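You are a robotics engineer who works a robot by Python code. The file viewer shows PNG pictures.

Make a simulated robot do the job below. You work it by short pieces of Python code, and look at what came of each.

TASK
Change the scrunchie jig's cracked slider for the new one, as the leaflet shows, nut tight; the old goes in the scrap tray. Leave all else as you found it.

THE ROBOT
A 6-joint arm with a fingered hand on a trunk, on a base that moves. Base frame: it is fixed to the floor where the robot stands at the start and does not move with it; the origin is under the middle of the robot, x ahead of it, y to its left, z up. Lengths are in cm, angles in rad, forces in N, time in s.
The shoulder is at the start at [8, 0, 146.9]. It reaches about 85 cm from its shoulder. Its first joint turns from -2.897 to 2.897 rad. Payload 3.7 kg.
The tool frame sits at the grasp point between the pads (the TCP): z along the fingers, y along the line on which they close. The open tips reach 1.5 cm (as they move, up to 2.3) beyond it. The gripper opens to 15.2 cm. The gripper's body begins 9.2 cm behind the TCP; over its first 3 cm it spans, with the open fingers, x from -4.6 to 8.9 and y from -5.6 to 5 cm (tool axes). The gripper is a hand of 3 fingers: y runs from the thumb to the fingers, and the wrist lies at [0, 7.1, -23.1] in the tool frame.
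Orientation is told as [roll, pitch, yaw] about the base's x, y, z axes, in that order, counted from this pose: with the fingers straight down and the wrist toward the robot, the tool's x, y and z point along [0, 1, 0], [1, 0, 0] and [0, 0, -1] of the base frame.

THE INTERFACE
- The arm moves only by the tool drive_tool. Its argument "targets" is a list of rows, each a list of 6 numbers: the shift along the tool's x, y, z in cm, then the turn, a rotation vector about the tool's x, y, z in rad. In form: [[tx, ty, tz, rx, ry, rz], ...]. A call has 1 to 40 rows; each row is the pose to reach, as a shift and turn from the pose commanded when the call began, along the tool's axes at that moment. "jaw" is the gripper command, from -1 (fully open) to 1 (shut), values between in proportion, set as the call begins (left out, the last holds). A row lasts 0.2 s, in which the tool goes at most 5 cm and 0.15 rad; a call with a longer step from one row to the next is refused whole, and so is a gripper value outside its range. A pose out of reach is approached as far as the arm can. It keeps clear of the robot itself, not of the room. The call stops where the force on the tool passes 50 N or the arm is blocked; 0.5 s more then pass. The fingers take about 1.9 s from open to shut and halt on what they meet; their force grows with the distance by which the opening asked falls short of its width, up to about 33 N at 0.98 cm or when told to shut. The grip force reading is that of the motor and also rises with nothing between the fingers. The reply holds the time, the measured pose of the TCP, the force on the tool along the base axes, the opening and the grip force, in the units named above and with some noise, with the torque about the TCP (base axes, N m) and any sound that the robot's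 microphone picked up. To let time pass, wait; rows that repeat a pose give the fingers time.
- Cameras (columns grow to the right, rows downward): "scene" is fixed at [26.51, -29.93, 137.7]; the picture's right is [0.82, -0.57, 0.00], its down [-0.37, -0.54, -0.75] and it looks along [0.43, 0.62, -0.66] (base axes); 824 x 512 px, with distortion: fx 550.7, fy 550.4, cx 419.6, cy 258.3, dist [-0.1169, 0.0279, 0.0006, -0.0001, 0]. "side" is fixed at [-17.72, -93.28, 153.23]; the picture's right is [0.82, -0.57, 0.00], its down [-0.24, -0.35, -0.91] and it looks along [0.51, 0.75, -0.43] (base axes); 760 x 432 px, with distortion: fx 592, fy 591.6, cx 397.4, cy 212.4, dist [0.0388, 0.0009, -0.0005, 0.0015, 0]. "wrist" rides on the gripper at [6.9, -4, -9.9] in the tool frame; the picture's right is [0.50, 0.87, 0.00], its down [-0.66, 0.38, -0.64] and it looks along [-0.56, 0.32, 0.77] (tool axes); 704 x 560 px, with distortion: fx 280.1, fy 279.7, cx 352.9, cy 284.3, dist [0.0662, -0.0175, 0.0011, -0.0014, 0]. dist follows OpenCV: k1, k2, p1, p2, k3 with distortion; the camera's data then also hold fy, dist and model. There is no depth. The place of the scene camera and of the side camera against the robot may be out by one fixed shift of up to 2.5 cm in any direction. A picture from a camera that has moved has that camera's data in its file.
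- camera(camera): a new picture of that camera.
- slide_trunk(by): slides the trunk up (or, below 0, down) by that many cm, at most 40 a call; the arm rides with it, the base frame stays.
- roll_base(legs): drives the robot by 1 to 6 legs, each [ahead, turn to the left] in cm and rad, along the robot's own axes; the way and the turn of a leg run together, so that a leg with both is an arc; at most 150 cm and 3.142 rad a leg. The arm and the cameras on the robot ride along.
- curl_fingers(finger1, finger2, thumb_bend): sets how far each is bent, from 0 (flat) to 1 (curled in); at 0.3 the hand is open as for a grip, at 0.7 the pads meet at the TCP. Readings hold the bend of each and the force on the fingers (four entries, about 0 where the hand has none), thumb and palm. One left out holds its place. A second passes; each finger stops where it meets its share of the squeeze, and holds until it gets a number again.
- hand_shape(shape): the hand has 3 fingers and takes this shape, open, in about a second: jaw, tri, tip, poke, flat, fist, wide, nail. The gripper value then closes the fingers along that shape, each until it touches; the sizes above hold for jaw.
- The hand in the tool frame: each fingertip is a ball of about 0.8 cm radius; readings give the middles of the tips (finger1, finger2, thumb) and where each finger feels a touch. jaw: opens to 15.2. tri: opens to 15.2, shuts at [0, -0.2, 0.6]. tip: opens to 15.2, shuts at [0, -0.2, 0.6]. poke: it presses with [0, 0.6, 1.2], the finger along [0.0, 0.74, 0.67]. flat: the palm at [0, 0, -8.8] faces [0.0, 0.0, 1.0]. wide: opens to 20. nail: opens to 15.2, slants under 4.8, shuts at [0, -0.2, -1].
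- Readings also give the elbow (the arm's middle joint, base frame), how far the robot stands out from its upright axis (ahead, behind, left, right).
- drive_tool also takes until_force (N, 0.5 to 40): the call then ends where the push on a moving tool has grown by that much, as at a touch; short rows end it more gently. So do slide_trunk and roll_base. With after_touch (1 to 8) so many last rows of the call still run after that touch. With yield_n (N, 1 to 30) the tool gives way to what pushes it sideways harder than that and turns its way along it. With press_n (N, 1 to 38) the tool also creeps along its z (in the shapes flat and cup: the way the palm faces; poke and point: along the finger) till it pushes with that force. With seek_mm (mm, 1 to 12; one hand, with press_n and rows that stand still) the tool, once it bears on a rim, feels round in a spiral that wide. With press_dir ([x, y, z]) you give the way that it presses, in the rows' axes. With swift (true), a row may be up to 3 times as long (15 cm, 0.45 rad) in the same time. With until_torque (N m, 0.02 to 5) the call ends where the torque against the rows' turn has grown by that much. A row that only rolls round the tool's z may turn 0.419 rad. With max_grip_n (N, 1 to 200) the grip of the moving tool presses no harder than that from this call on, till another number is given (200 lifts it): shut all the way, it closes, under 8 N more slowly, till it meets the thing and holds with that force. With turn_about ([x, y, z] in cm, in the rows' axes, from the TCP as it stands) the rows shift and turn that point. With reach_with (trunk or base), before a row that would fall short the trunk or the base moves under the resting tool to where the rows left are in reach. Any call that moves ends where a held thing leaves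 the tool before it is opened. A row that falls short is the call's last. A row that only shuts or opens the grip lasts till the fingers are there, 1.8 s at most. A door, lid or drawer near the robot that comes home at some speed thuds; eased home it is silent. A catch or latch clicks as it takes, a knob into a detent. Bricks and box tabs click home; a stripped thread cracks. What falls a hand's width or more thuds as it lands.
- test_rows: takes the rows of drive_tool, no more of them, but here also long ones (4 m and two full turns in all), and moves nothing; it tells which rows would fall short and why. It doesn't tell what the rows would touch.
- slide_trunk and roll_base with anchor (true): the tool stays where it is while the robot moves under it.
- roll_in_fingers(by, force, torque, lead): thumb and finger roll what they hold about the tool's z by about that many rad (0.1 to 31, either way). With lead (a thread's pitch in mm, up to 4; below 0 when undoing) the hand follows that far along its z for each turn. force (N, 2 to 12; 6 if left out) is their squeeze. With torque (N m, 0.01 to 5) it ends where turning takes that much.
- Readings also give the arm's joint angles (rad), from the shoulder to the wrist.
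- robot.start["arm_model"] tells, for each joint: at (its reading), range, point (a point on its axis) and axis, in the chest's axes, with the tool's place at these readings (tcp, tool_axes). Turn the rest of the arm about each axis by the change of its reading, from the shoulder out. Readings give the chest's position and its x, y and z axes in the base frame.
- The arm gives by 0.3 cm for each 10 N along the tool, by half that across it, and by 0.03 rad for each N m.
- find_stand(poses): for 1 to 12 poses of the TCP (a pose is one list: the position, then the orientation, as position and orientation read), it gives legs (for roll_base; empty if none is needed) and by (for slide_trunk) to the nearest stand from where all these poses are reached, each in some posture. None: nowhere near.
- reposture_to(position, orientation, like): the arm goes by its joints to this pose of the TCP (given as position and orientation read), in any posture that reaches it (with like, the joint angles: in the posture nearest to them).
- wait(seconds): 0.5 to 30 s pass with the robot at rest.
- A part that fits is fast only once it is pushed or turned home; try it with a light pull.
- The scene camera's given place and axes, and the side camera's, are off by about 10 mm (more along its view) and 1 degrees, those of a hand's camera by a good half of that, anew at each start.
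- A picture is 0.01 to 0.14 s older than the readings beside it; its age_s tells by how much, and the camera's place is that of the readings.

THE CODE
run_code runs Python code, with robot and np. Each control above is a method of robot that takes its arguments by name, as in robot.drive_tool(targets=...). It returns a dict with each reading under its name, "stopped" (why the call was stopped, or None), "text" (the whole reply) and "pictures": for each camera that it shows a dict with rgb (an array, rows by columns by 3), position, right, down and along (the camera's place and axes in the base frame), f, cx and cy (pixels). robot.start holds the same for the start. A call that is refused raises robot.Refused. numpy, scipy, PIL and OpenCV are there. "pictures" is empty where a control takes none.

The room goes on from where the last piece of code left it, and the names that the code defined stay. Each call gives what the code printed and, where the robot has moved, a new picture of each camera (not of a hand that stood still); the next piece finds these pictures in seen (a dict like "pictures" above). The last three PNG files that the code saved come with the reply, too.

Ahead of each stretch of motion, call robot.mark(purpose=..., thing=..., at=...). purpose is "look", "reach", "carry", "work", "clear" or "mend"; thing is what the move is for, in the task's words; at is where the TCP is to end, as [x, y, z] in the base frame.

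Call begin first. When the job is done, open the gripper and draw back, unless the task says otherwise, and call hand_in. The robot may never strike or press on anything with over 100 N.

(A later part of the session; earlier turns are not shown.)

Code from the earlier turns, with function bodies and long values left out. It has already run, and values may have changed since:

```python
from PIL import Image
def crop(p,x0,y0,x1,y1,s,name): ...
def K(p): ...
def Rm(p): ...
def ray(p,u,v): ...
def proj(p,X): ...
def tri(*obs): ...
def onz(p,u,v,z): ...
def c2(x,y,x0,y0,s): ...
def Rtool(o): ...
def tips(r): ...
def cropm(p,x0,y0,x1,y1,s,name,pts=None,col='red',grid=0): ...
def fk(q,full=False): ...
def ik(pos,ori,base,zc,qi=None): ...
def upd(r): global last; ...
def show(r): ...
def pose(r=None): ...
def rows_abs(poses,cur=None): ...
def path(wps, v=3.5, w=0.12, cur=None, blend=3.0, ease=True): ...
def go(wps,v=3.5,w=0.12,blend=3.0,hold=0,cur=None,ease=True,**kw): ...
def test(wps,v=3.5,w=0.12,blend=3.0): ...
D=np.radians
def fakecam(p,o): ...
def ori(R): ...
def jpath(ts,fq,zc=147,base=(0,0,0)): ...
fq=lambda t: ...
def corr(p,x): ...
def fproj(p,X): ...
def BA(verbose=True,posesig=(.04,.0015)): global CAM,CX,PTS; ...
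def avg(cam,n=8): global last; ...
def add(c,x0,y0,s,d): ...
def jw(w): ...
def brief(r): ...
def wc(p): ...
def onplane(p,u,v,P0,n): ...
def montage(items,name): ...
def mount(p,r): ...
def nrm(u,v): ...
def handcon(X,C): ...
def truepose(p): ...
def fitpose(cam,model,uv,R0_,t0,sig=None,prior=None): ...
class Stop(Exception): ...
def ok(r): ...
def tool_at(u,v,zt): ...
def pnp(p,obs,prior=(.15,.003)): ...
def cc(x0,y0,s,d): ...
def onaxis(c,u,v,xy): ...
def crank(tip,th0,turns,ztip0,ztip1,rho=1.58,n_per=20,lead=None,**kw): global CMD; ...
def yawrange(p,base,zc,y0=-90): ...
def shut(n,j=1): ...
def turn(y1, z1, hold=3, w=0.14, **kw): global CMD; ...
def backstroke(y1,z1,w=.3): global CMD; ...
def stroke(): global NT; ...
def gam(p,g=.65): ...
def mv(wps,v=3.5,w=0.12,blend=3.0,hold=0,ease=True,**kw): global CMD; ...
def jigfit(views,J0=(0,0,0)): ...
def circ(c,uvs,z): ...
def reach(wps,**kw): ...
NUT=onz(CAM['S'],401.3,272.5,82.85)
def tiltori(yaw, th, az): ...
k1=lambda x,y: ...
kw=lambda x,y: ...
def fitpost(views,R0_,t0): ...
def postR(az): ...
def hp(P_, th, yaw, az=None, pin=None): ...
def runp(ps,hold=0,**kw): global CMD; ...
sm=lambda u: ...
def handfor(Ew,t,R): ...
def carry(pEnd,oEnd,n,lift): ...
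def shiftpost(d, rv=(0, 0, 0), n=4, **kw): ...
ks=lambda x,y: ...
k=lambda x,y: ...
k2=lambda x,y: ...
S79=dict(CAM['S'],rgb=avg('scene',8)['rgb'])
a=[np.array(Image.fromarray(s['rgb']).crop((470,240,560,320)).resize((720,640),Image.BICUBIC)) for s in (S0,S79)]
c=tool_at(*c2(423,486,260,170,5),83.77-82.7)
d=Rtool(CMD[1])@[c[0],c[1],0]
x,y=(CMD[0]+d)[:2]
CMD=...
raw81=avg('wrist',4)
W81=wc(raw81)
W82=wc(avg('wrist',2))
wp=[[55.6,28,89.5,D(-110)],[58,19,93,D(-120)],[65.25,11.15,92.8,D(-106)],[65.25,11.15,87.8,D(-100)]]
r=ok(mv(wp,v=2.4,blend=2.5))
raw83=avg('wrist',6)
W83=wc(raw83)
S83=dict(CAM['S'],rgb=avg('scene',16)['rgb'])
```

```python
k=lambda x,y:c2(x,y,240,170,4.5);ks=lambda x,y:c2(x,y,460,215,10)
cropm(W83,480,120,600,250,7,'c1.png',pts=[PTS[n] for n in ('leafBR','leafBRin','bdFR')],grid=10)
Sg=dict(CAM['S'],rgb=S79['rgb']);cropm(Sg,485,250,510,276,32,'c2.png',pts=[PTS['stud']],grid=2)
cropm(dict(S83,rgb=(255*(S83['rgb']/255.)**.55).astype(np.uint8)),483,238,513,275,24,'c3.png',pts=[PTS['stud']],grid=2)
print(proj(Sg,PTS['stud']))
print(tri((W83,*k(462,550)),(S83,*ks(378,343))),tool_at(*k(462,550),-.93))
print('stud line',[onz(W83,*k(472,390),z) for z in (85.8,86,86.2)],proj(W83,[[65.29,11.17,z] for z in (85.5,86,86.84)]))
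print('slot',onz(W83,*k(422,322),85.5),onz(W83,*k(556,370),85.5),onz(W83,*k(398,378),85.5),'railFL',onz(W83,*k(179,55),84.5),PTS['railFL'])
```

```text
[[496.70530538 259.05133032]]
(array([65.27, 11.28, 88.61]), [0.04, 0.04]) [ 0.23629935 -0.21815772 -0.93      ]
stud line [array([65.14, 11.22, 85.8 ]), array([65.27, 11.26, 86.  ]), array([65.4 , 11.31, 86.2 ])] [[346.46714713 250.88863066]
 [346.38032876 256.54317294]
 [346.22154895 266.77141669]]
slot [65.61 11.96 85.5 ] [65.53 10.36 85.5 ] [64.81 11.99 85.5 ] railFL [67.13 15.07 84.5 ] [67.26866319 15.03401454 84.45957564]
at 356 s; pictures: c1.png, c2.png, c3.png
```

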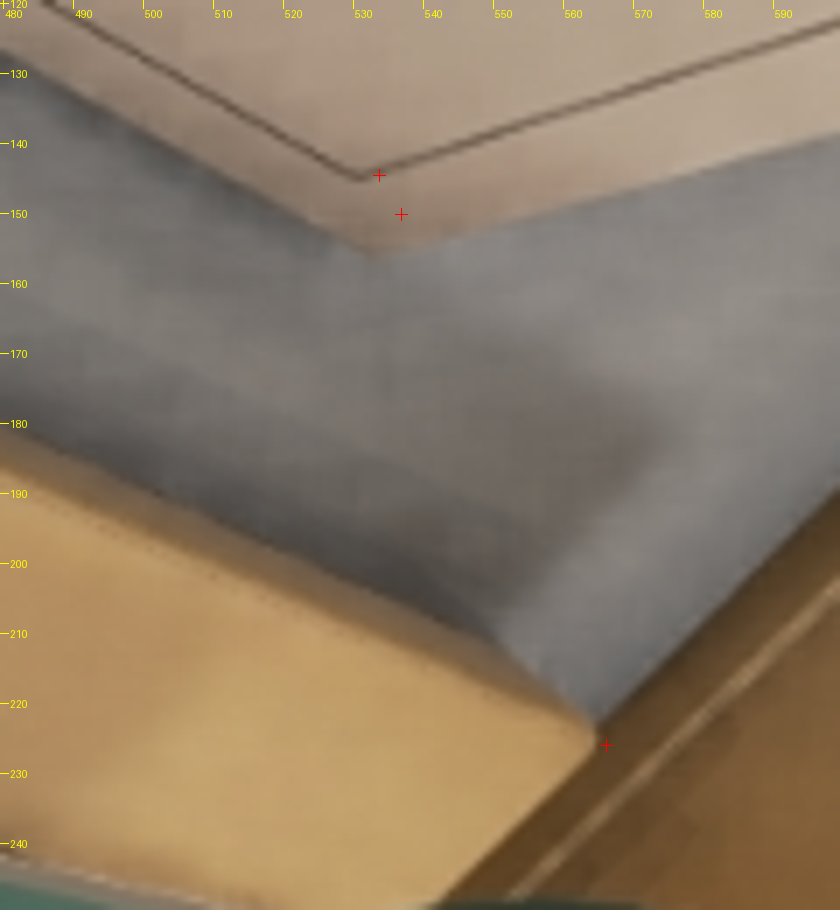

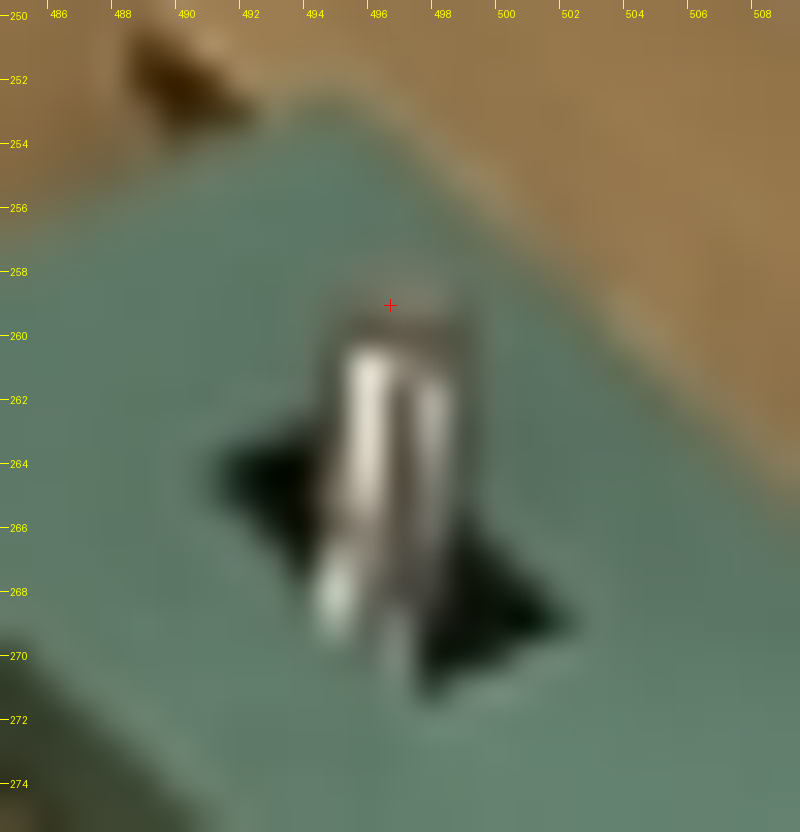

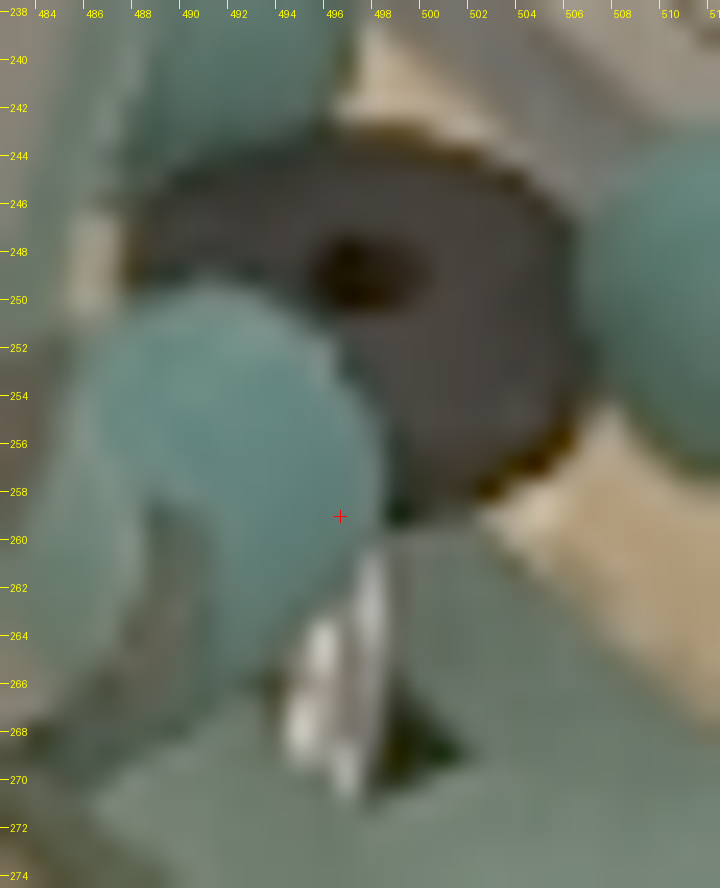

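```python
Wq=dict(W83,position=np.array(W83['position'])+[0.11,-0.055,0])
print(proj(Wq,[[65.29,11.17,86.0]]),k(472,390))
Hh,e=tri((Wq,*k(462,550)),(S83,497.9-.45,249.0));print(Hh,e)
d=PTS['stud']-Hh;print(d)
x,y=CMD[0][0]+d[0],CMD[0][1]+d[1]
r=mv([[x,y,87.3,D(-100)],[x,y,85.0,D(-100)]],v=.25,blend=.1,until_force=1.8);brief(r)
raw84=avg('wrist',4);W84=wc(raw84)
cropm(W84,260,200,440,380,5,'c1.png',grid=10)
S84=dict(CAM['S'],rgb=avg('scene',12)['rgb']);cropm(S84,460,215,550,305,10,'c2.png',pts=[PTS['stud']],grid=5)
```

```text
[[344.58545422 257.95258994]] (344.5, 256.27777777777777)
[65.31 11.25 88.57] [0.0, 0.0]
[-0.02185861 -0.07574634 -1.72954043]
stopped in row 13: the force on the tool changed by as much as was asked; the commanded pose now lies on the row's line, as far along as the tool got t 358.6 p [65.2, 10.88, 85.35] [0.0, -0.006, -1.744] F [-0.1, 0.0, 0.8] M [0.04, 0.02, -0.01] w 2.39 g 4.1 [2.8, 3.1, 0.0, 0.1, 2.4, 0.1] [[1.62, 0.99, -0.98], [-1.73, 0.97, -1.03], [0.0, -2.03, -1.06]] ['touch: [[0.97, 0.83, -0.86], [-1.05, 0.69, -0.9], [-0.15, -1.37, -0.86]]', "joints allow a turn about the tool's z of: [1.571, -0.349]", "stopped in row 13: the force on the tool changed by as much as was asked; the commanded pose now lies on the row's line, as far along as the tool got"]
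at 359 s; pictures: scene, wrist, side, c1.png, c2.png
```

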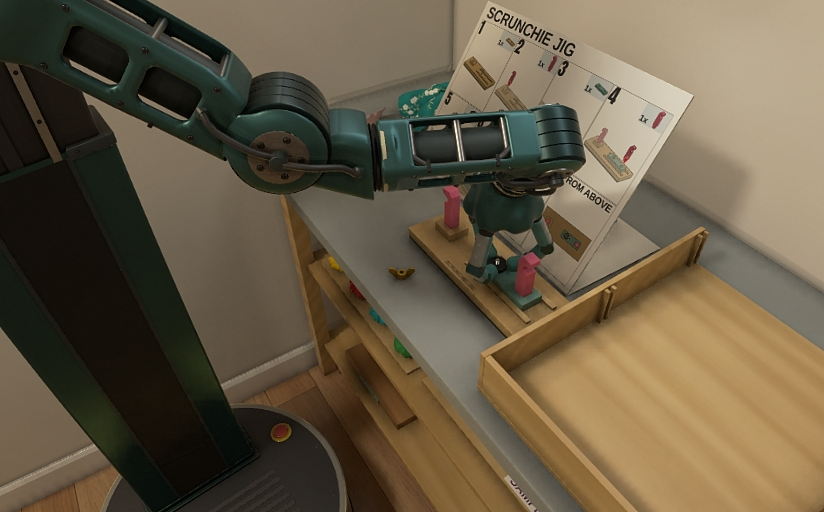

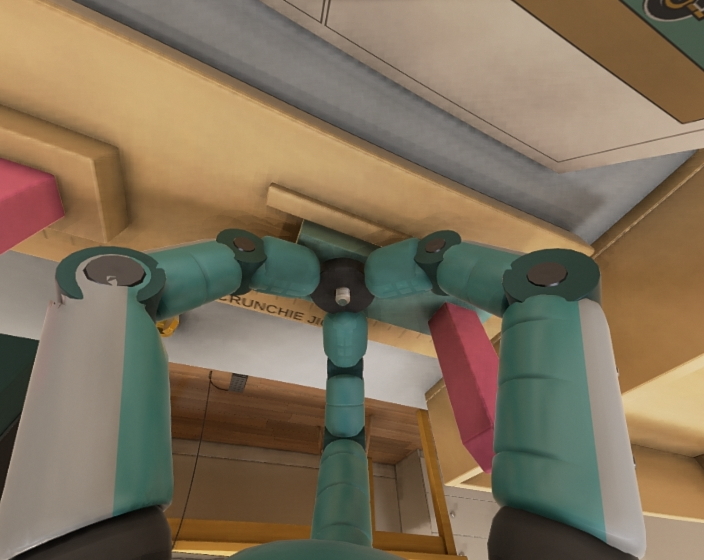

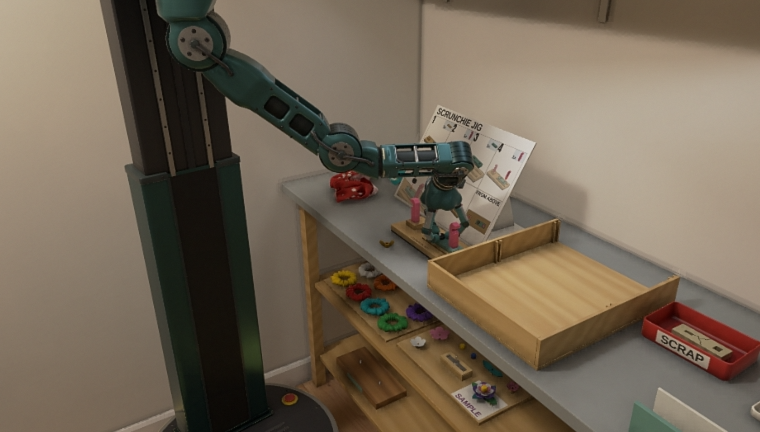

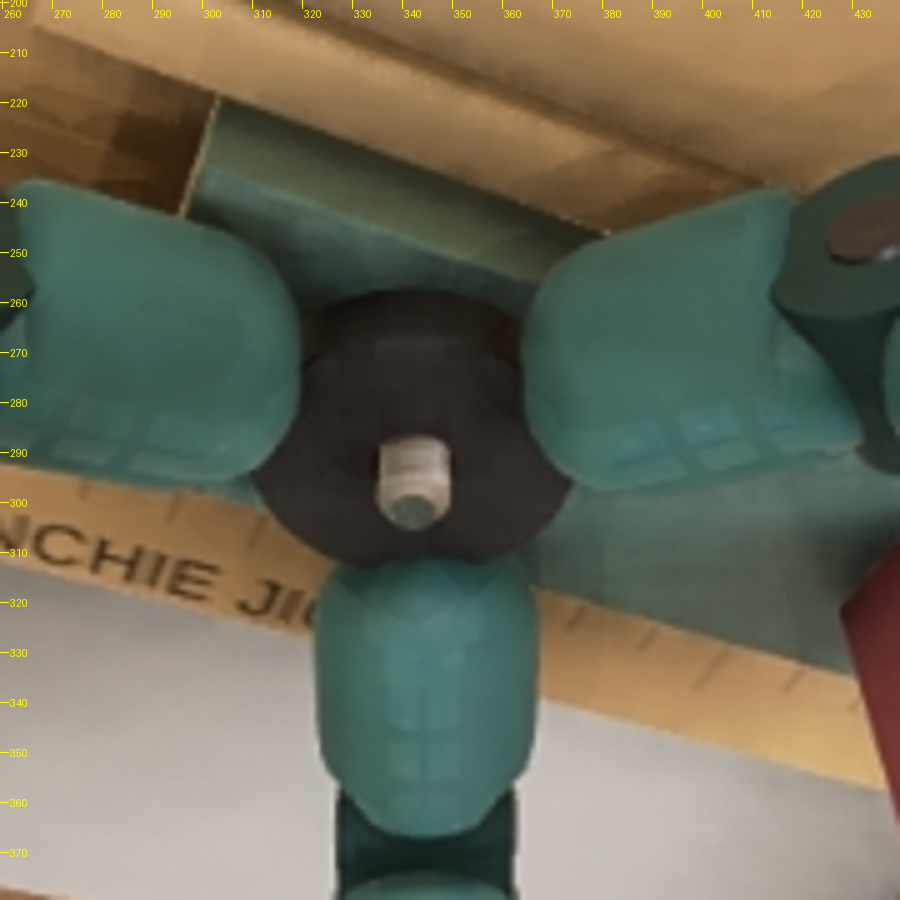

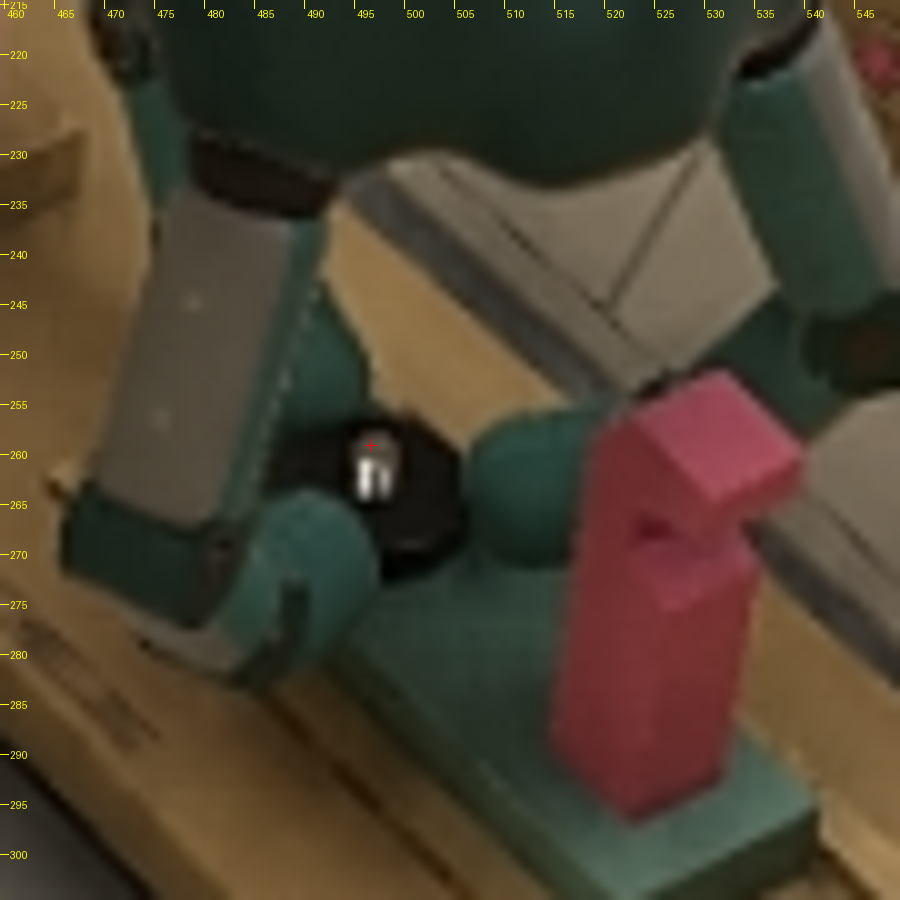

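```python
w=avg('wrist',4); s=dict(CAM['S'],rgb=avg('scene',6)['rgb'])
Image.fromarray(w['rgb']).save('w.png'); Image.fromarray(s['rgb']).save('s.png')
crop(w,280,240,420,360,7,'wz.png')
```

```text
at 359 s; pictures: w.png, s.png, wz.png
```

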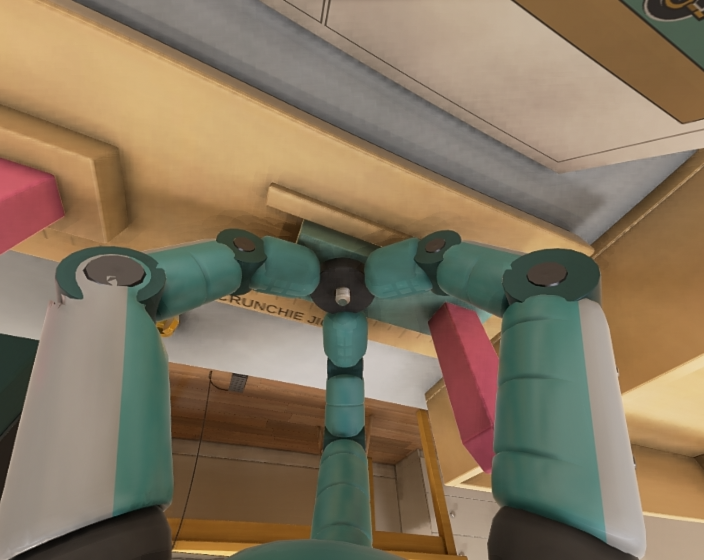

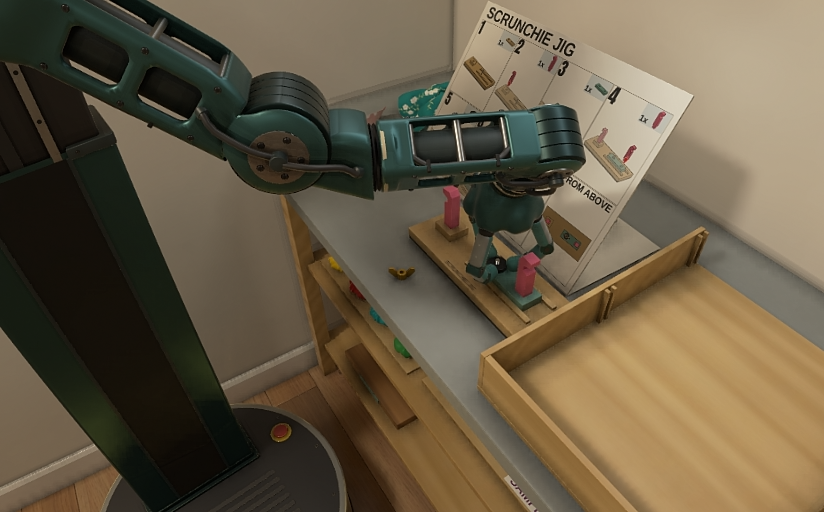

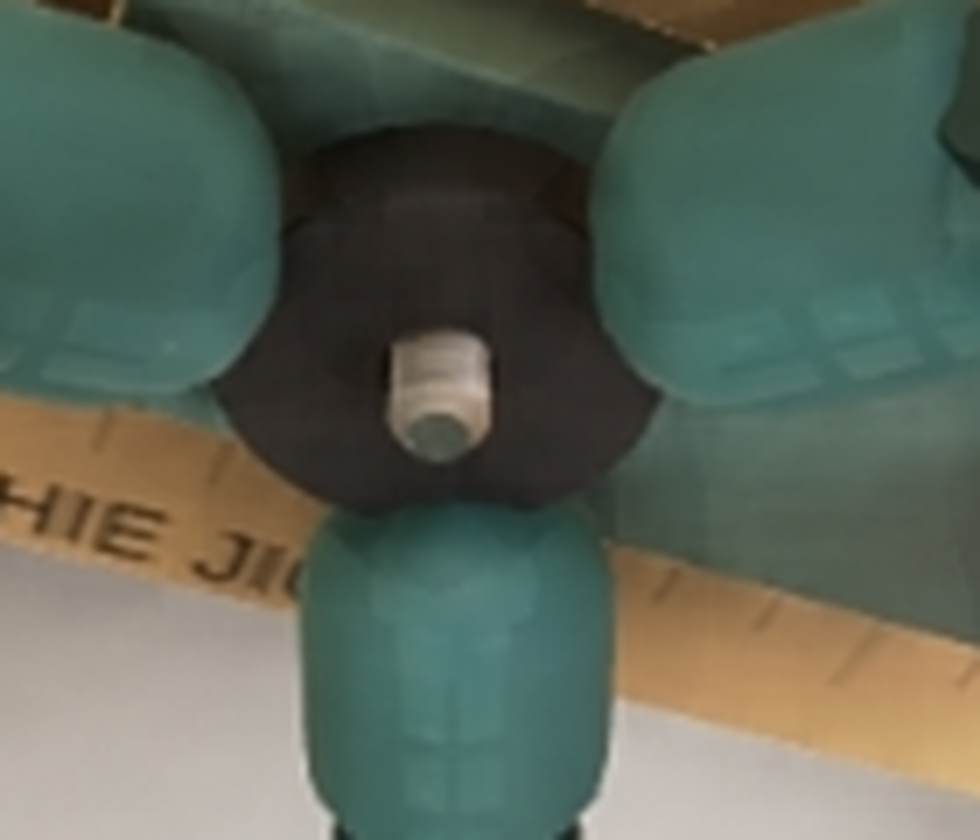

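```python
print(robot.test_rows(targets=rows_abs(path([[65.2,10.9,93.2,D(-102)],[56.0,20,95.3,D(-128)]],3.5,.12,CMD,2.0,True),CMD))['text'][:300])
robot.mark(purpose='clear',thing='washer',at=[65.2,10.9,93.2])
r=upd(robot.drive_tool(targets=[[0]*6],jaw=jw(3.9)));brief(r);ok(r)
w=avg('wrist',3); crop(w,260,220,440,370,6,'wz.png')
s=dict(CAM['S'],rgb=avg('scene',6)['rgb']);crop(s,450,220,560,320,9,'sz.png')
```

```text
every row is in reach
fingertips at the last pose, as now bent (base frame): [[56.6, 18.3, 96.3], [54.0, 20.4, 96.3], [57.3, 21.7, 96.4]]
None t 359.9 p [65.17, 10.89, 85.33] [0.0, -0.006, -1.744] F [0.8, -0.1, 0.5] M [-0.01, 0.01, 0.03] w 3.8 g 0.0 [0.0, 0.1, 0.0, 0.0, 0.0, 0.0] [[2.46, 1.48, -0.9], [-2.31, 1.38, -0.98], [0.01, -2.83, -1.01]] ['mean force: [0.26, 0.09, 0.57]', "joints allow a turn about the tool's z of: [1.571, -0.349]"]
None t 359.9 p [65.17, 10.89, 85.33] [0.0, -0.006, -1.744] F [0.8, -0.1, 0.5] M [-0.01, 0.01, 0.03] w 3.8 g 0.0 [0.0, 0.1, 0.0, 0.0, 0.0, 0.0] [[2.46, 1.48, -0.9], [-2.31, 1.38, -0.98], [0.01, -2.83, -1.01]] ['mean force: [0.26, 0.09, 0.57]', "joints allow a turn about the tool's z of: [1.571, -0.349]"]
at 360 s; pictures: scene, wrist, side, wz.png, sz.png
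```

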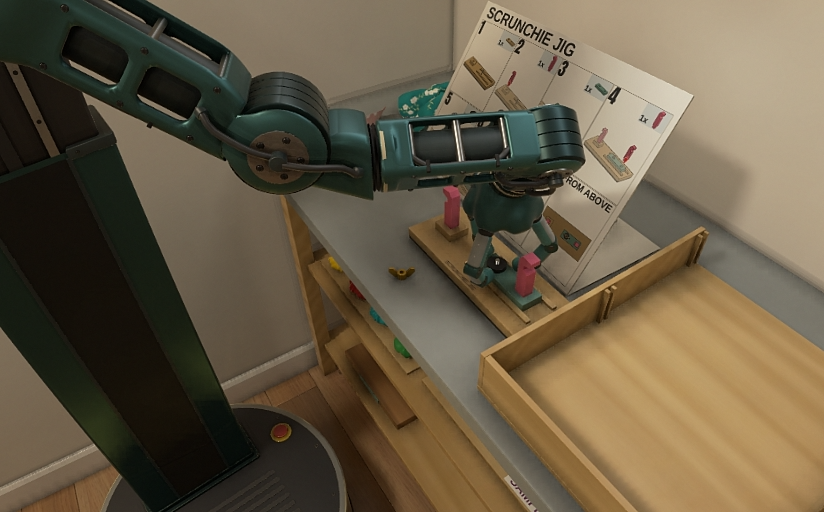

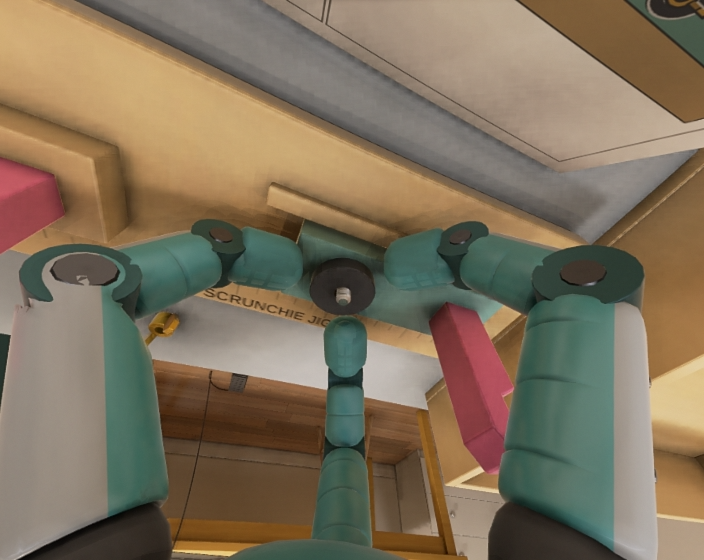

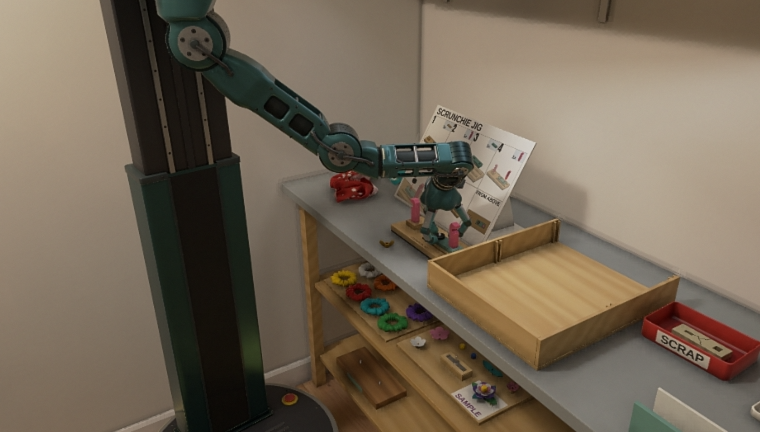

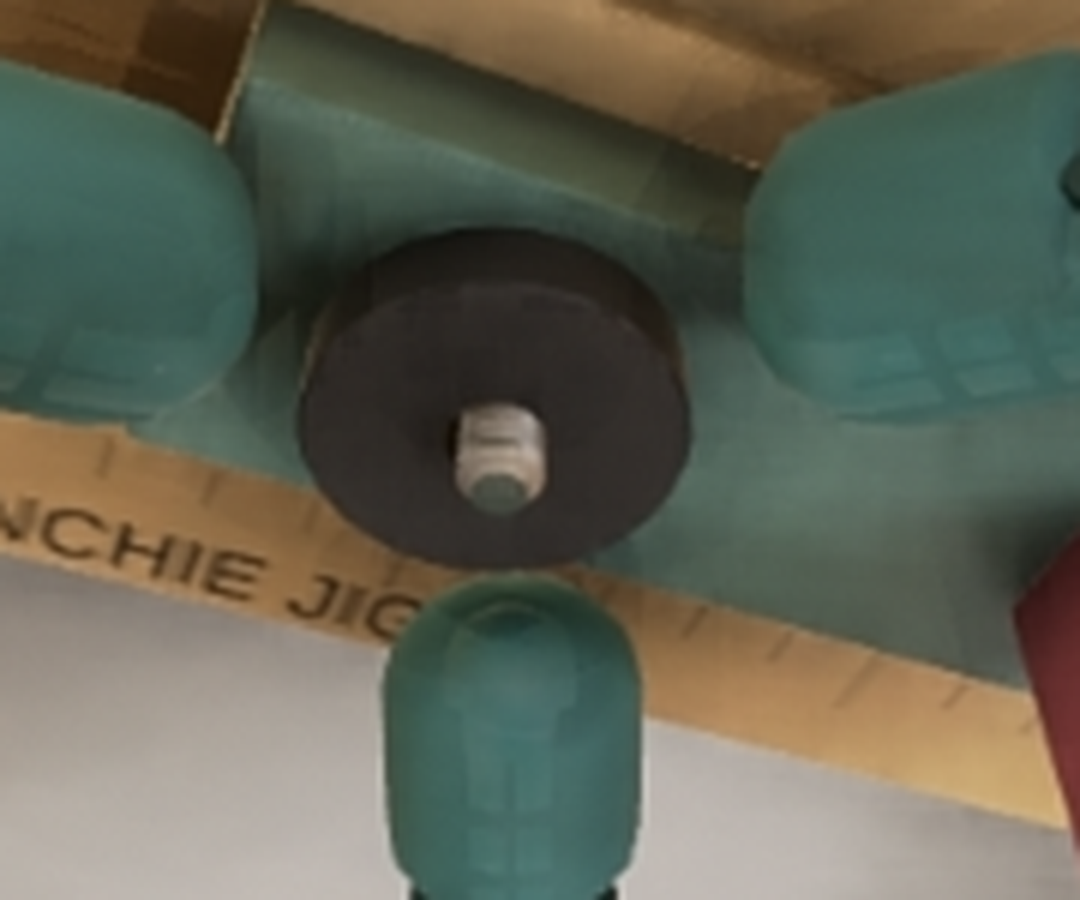

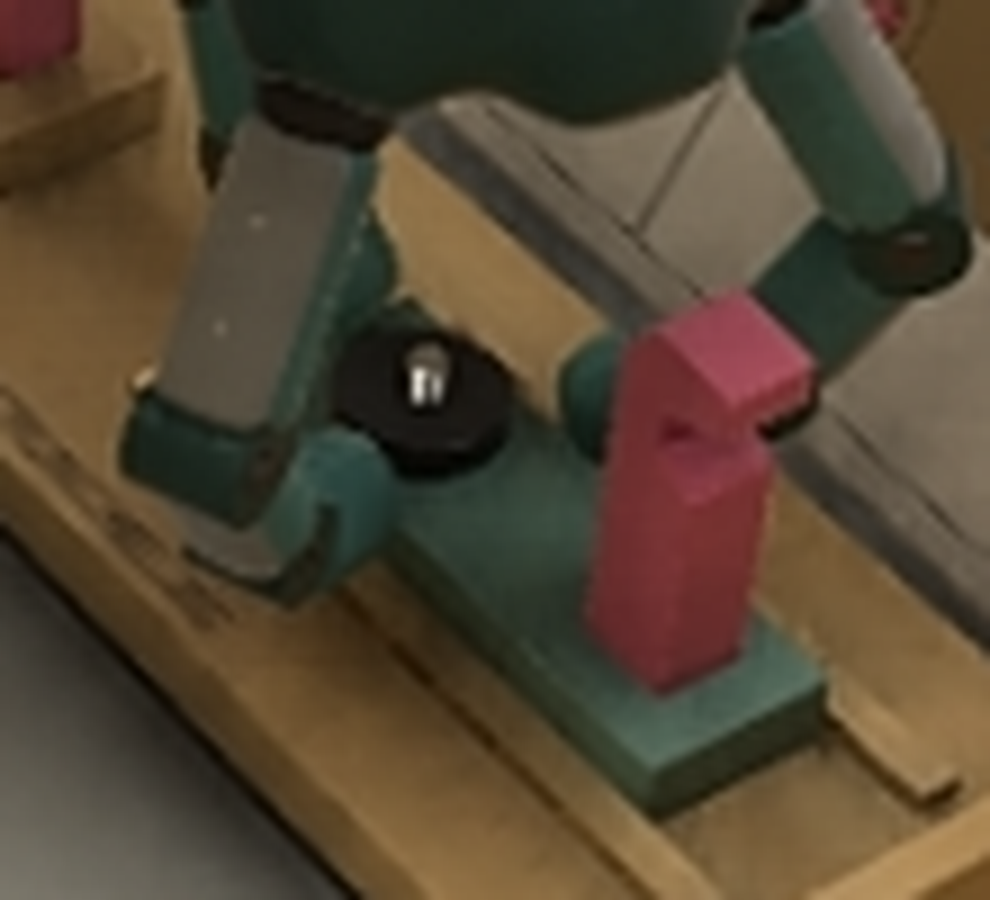

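```python
W_wash=w
robot.mark(purpose='reach',thing='wing nut',at=[55.47,20.04,83.6])
r=mv([[65.2,10.9,93.2,D(-102)],[56.0,20,95.0,D(-128)]],v=3.5,blend=2.0);ok(r)
r=upd(robot.hand_shape(shape='tip'));brief(r)
w=avg('wrist',4); Wn1=w
cropm(wc(w),280,280,460,440,6,'wz.png',pts=[NUT],grid=10)
s=dict(CAM['S'],rgb=avg('scene',6)['rgb']);cropm(s,450,220,560,320,9,'sz.png',pts=[PTS['stud']],grid=10)
```

```text
None t 362.0 p [55.9, 20.14, 95.09] [0.003, 0.005, -2.234] F [-0.7, -0.4, -0.1] M [-0.05, 0.0, -0.02] w 3.8 g 0.1 [0.0, 0.0, 0.0, 0.1, 0.1, 0.0] [[2.46, 1.48, -0.9], [-2.31, 1.38, -0.98], [0.01, -2.83, -1.01]] ["joints allow a turn about the tool's z of: [0.873, -0.175]"]
None t 362.9 p [55.92, 20.15, 95.08] [0.001, 0.003, -2.232] F [0.7, -0.8, -0.1] M [0.0, 0.0, -0.02] w 14.34 g 0.1 [0.0, 0.1, 0.0, 0.1, 0.0, 0.0] [[7.05, 4.09, 0.72], [-6.98, 4.11, 0.75], [-0.02, -8.34, 0.75]] []
at 363 s; pictures: scene, wrist, side, wz.png, sz.png
```

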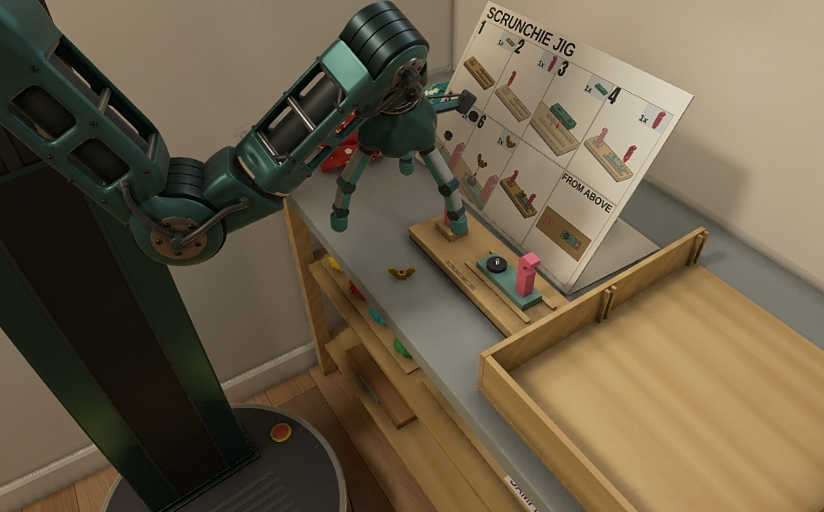

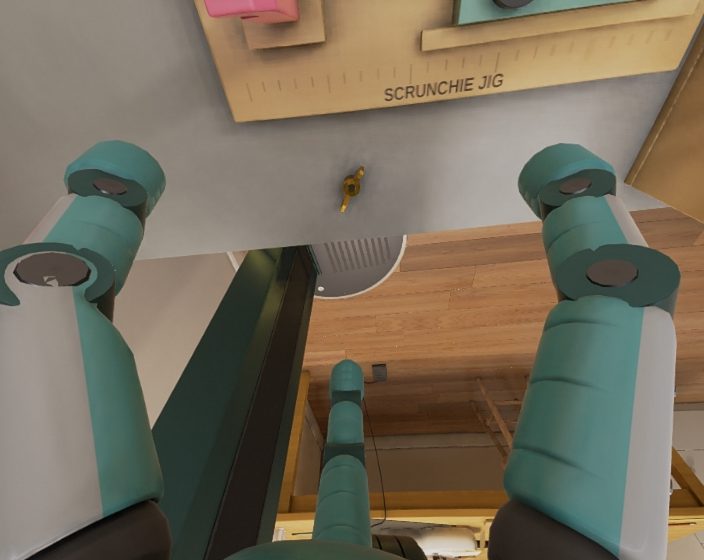

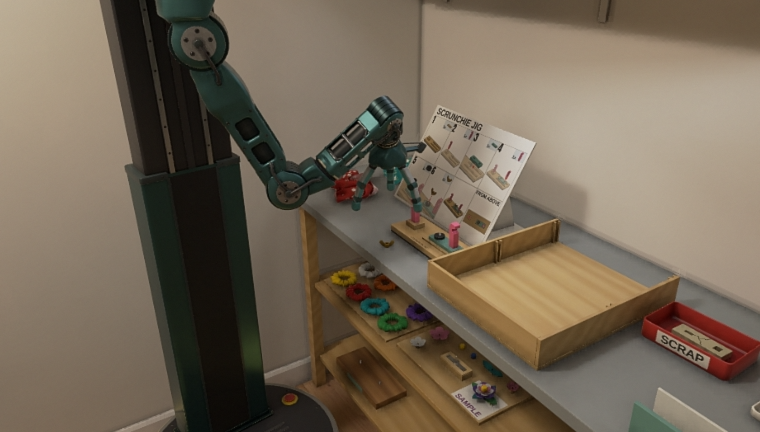

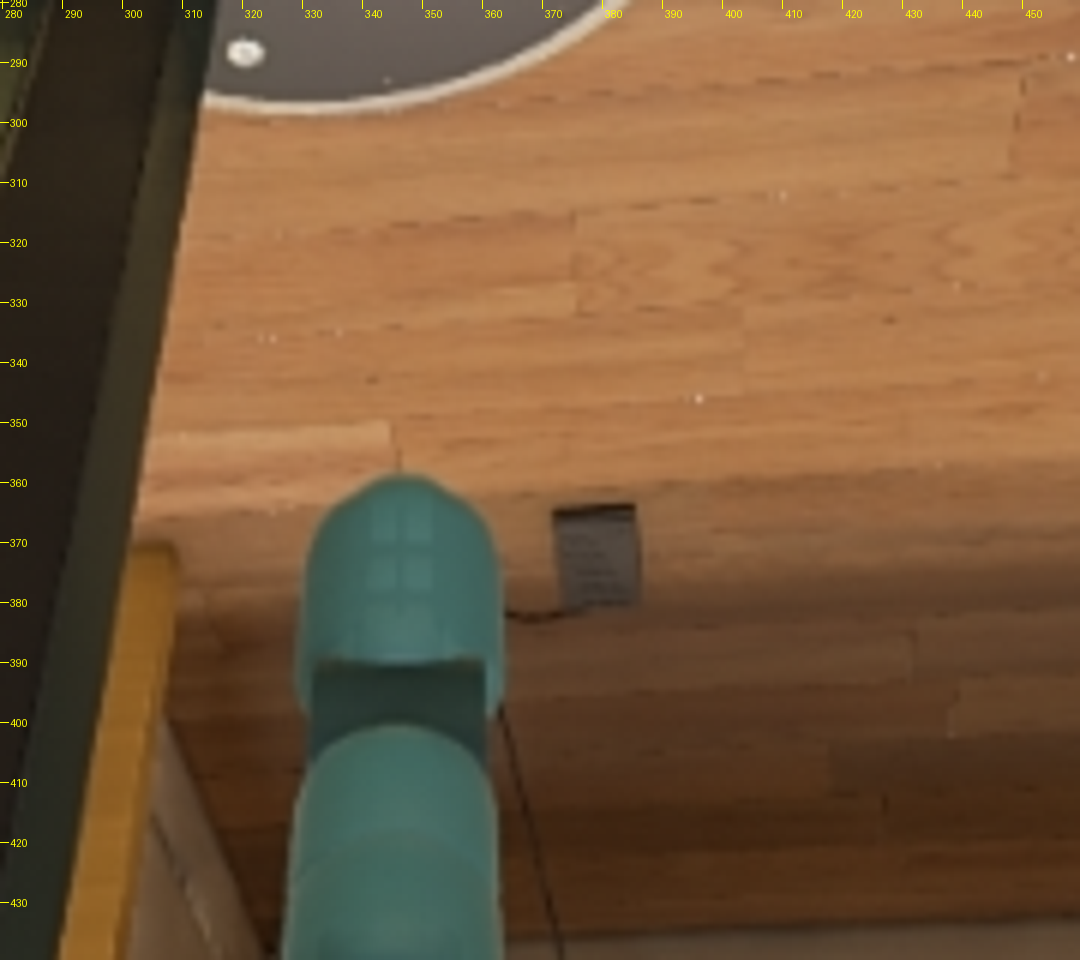

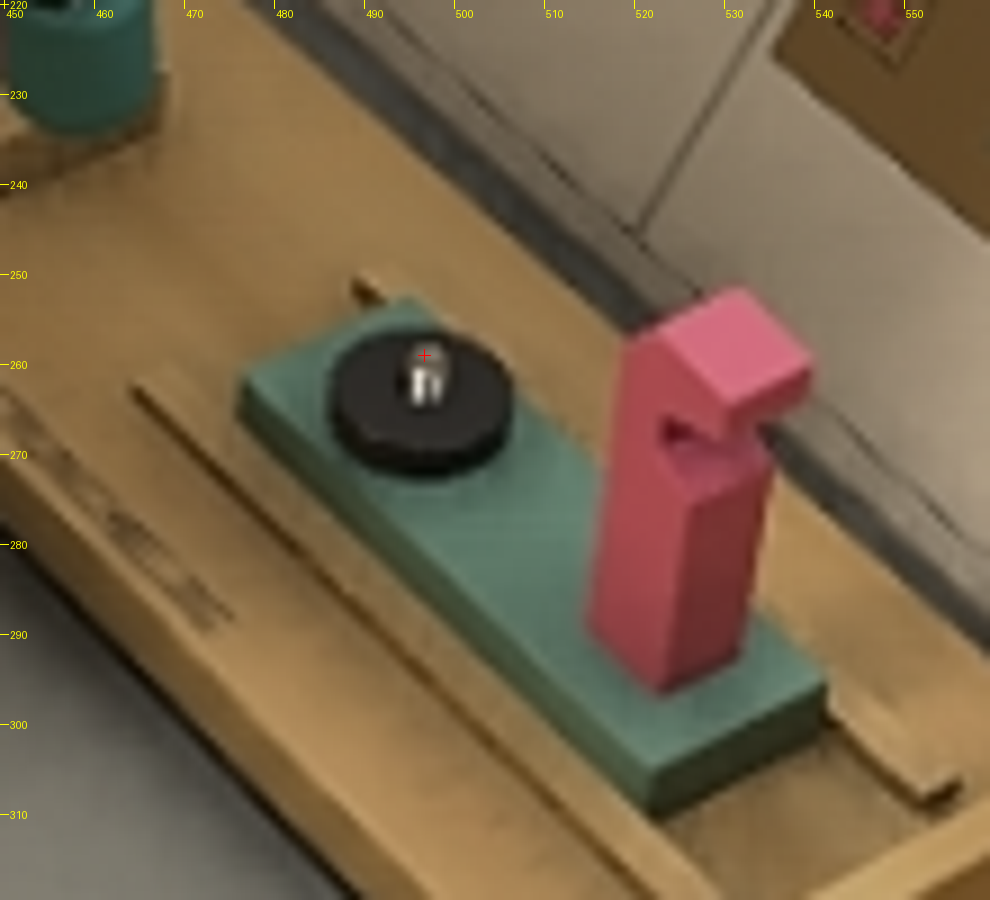

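```python
cropm(wc(Wn1),322,158,382,218,16,'wz.png',pts=[NUT],grid=5)
cropm(s,382,255,422,290,22,'sz.png',pts=[NUT],grid=5)
print(proj(wc(Wn1),[NUT]), truepose(Wn1))
```

```text
[[350.52626019 187.59359691]] (array([55.86353682, 20.19646484, 94.99014484]), array([ 1.93730648e-03,  4.13429217e-03, -2.23181862e+00]))
at 363 s; pictures: wz.png, sz.png
```

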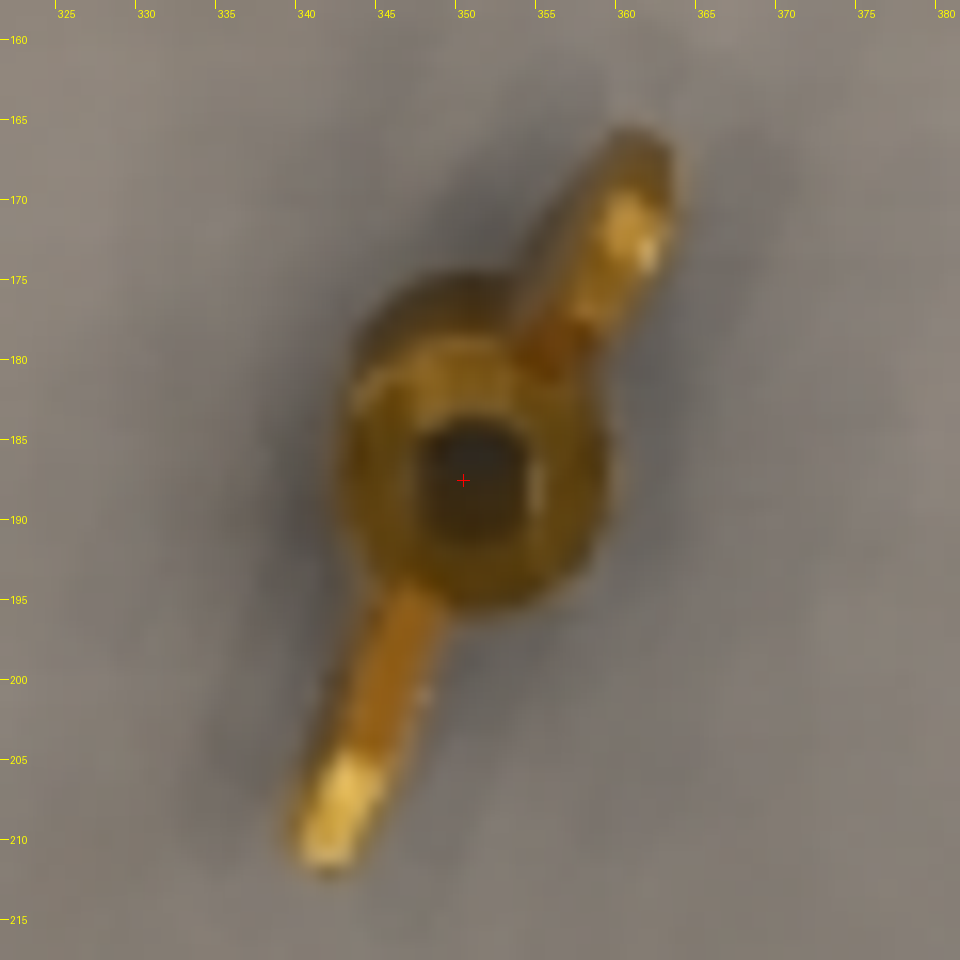

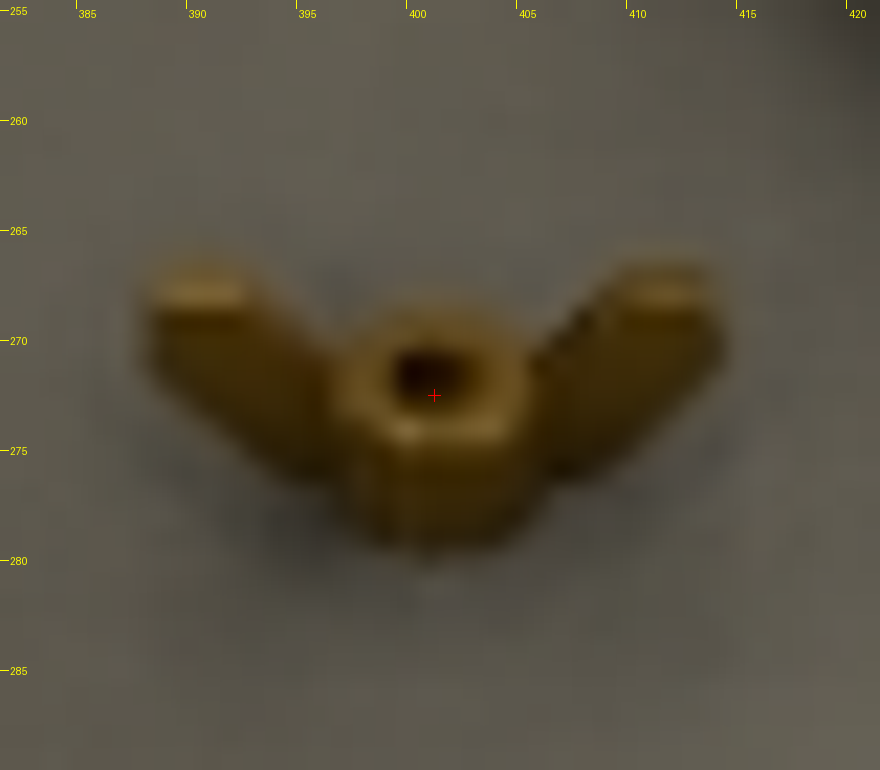

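```python
c=wc(Wn1)
print(onz(c,351.2,187.5,82.88), onz(s,401.2,271.7,82.88))
print(tri([(c,351.2,187.5),(s,401.2,271.7)]) if True else '')
a=onz(c,361.3,171.5,83.75);b2=onz(c,342.3,209.5,83.75);print(a,b2,(a+b2)/2,np.degrees(np.arctan2(*(b2-a)[1::-1])))
a=onz(s,390.7,267.4,83.75);b2=onz(s,411.6,267.3,83.75);print(a,b2,(a+b2)/2,np.degrees(np.arctan2(*(a-b2)[1::-1])))
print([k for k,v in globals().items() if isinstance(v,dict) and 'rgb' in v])
```

```text
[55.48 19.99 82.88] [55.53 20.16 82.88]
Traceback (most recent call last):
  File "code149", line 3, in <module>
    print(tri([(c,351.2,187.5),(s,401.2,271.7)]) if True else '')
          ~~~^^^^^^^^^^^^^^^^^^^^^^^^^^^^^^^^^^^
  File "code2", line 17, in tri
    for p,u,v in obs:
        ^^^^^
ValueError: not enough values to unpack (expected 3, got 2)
at 363 s; pictures: none, as the robot has not moved
```

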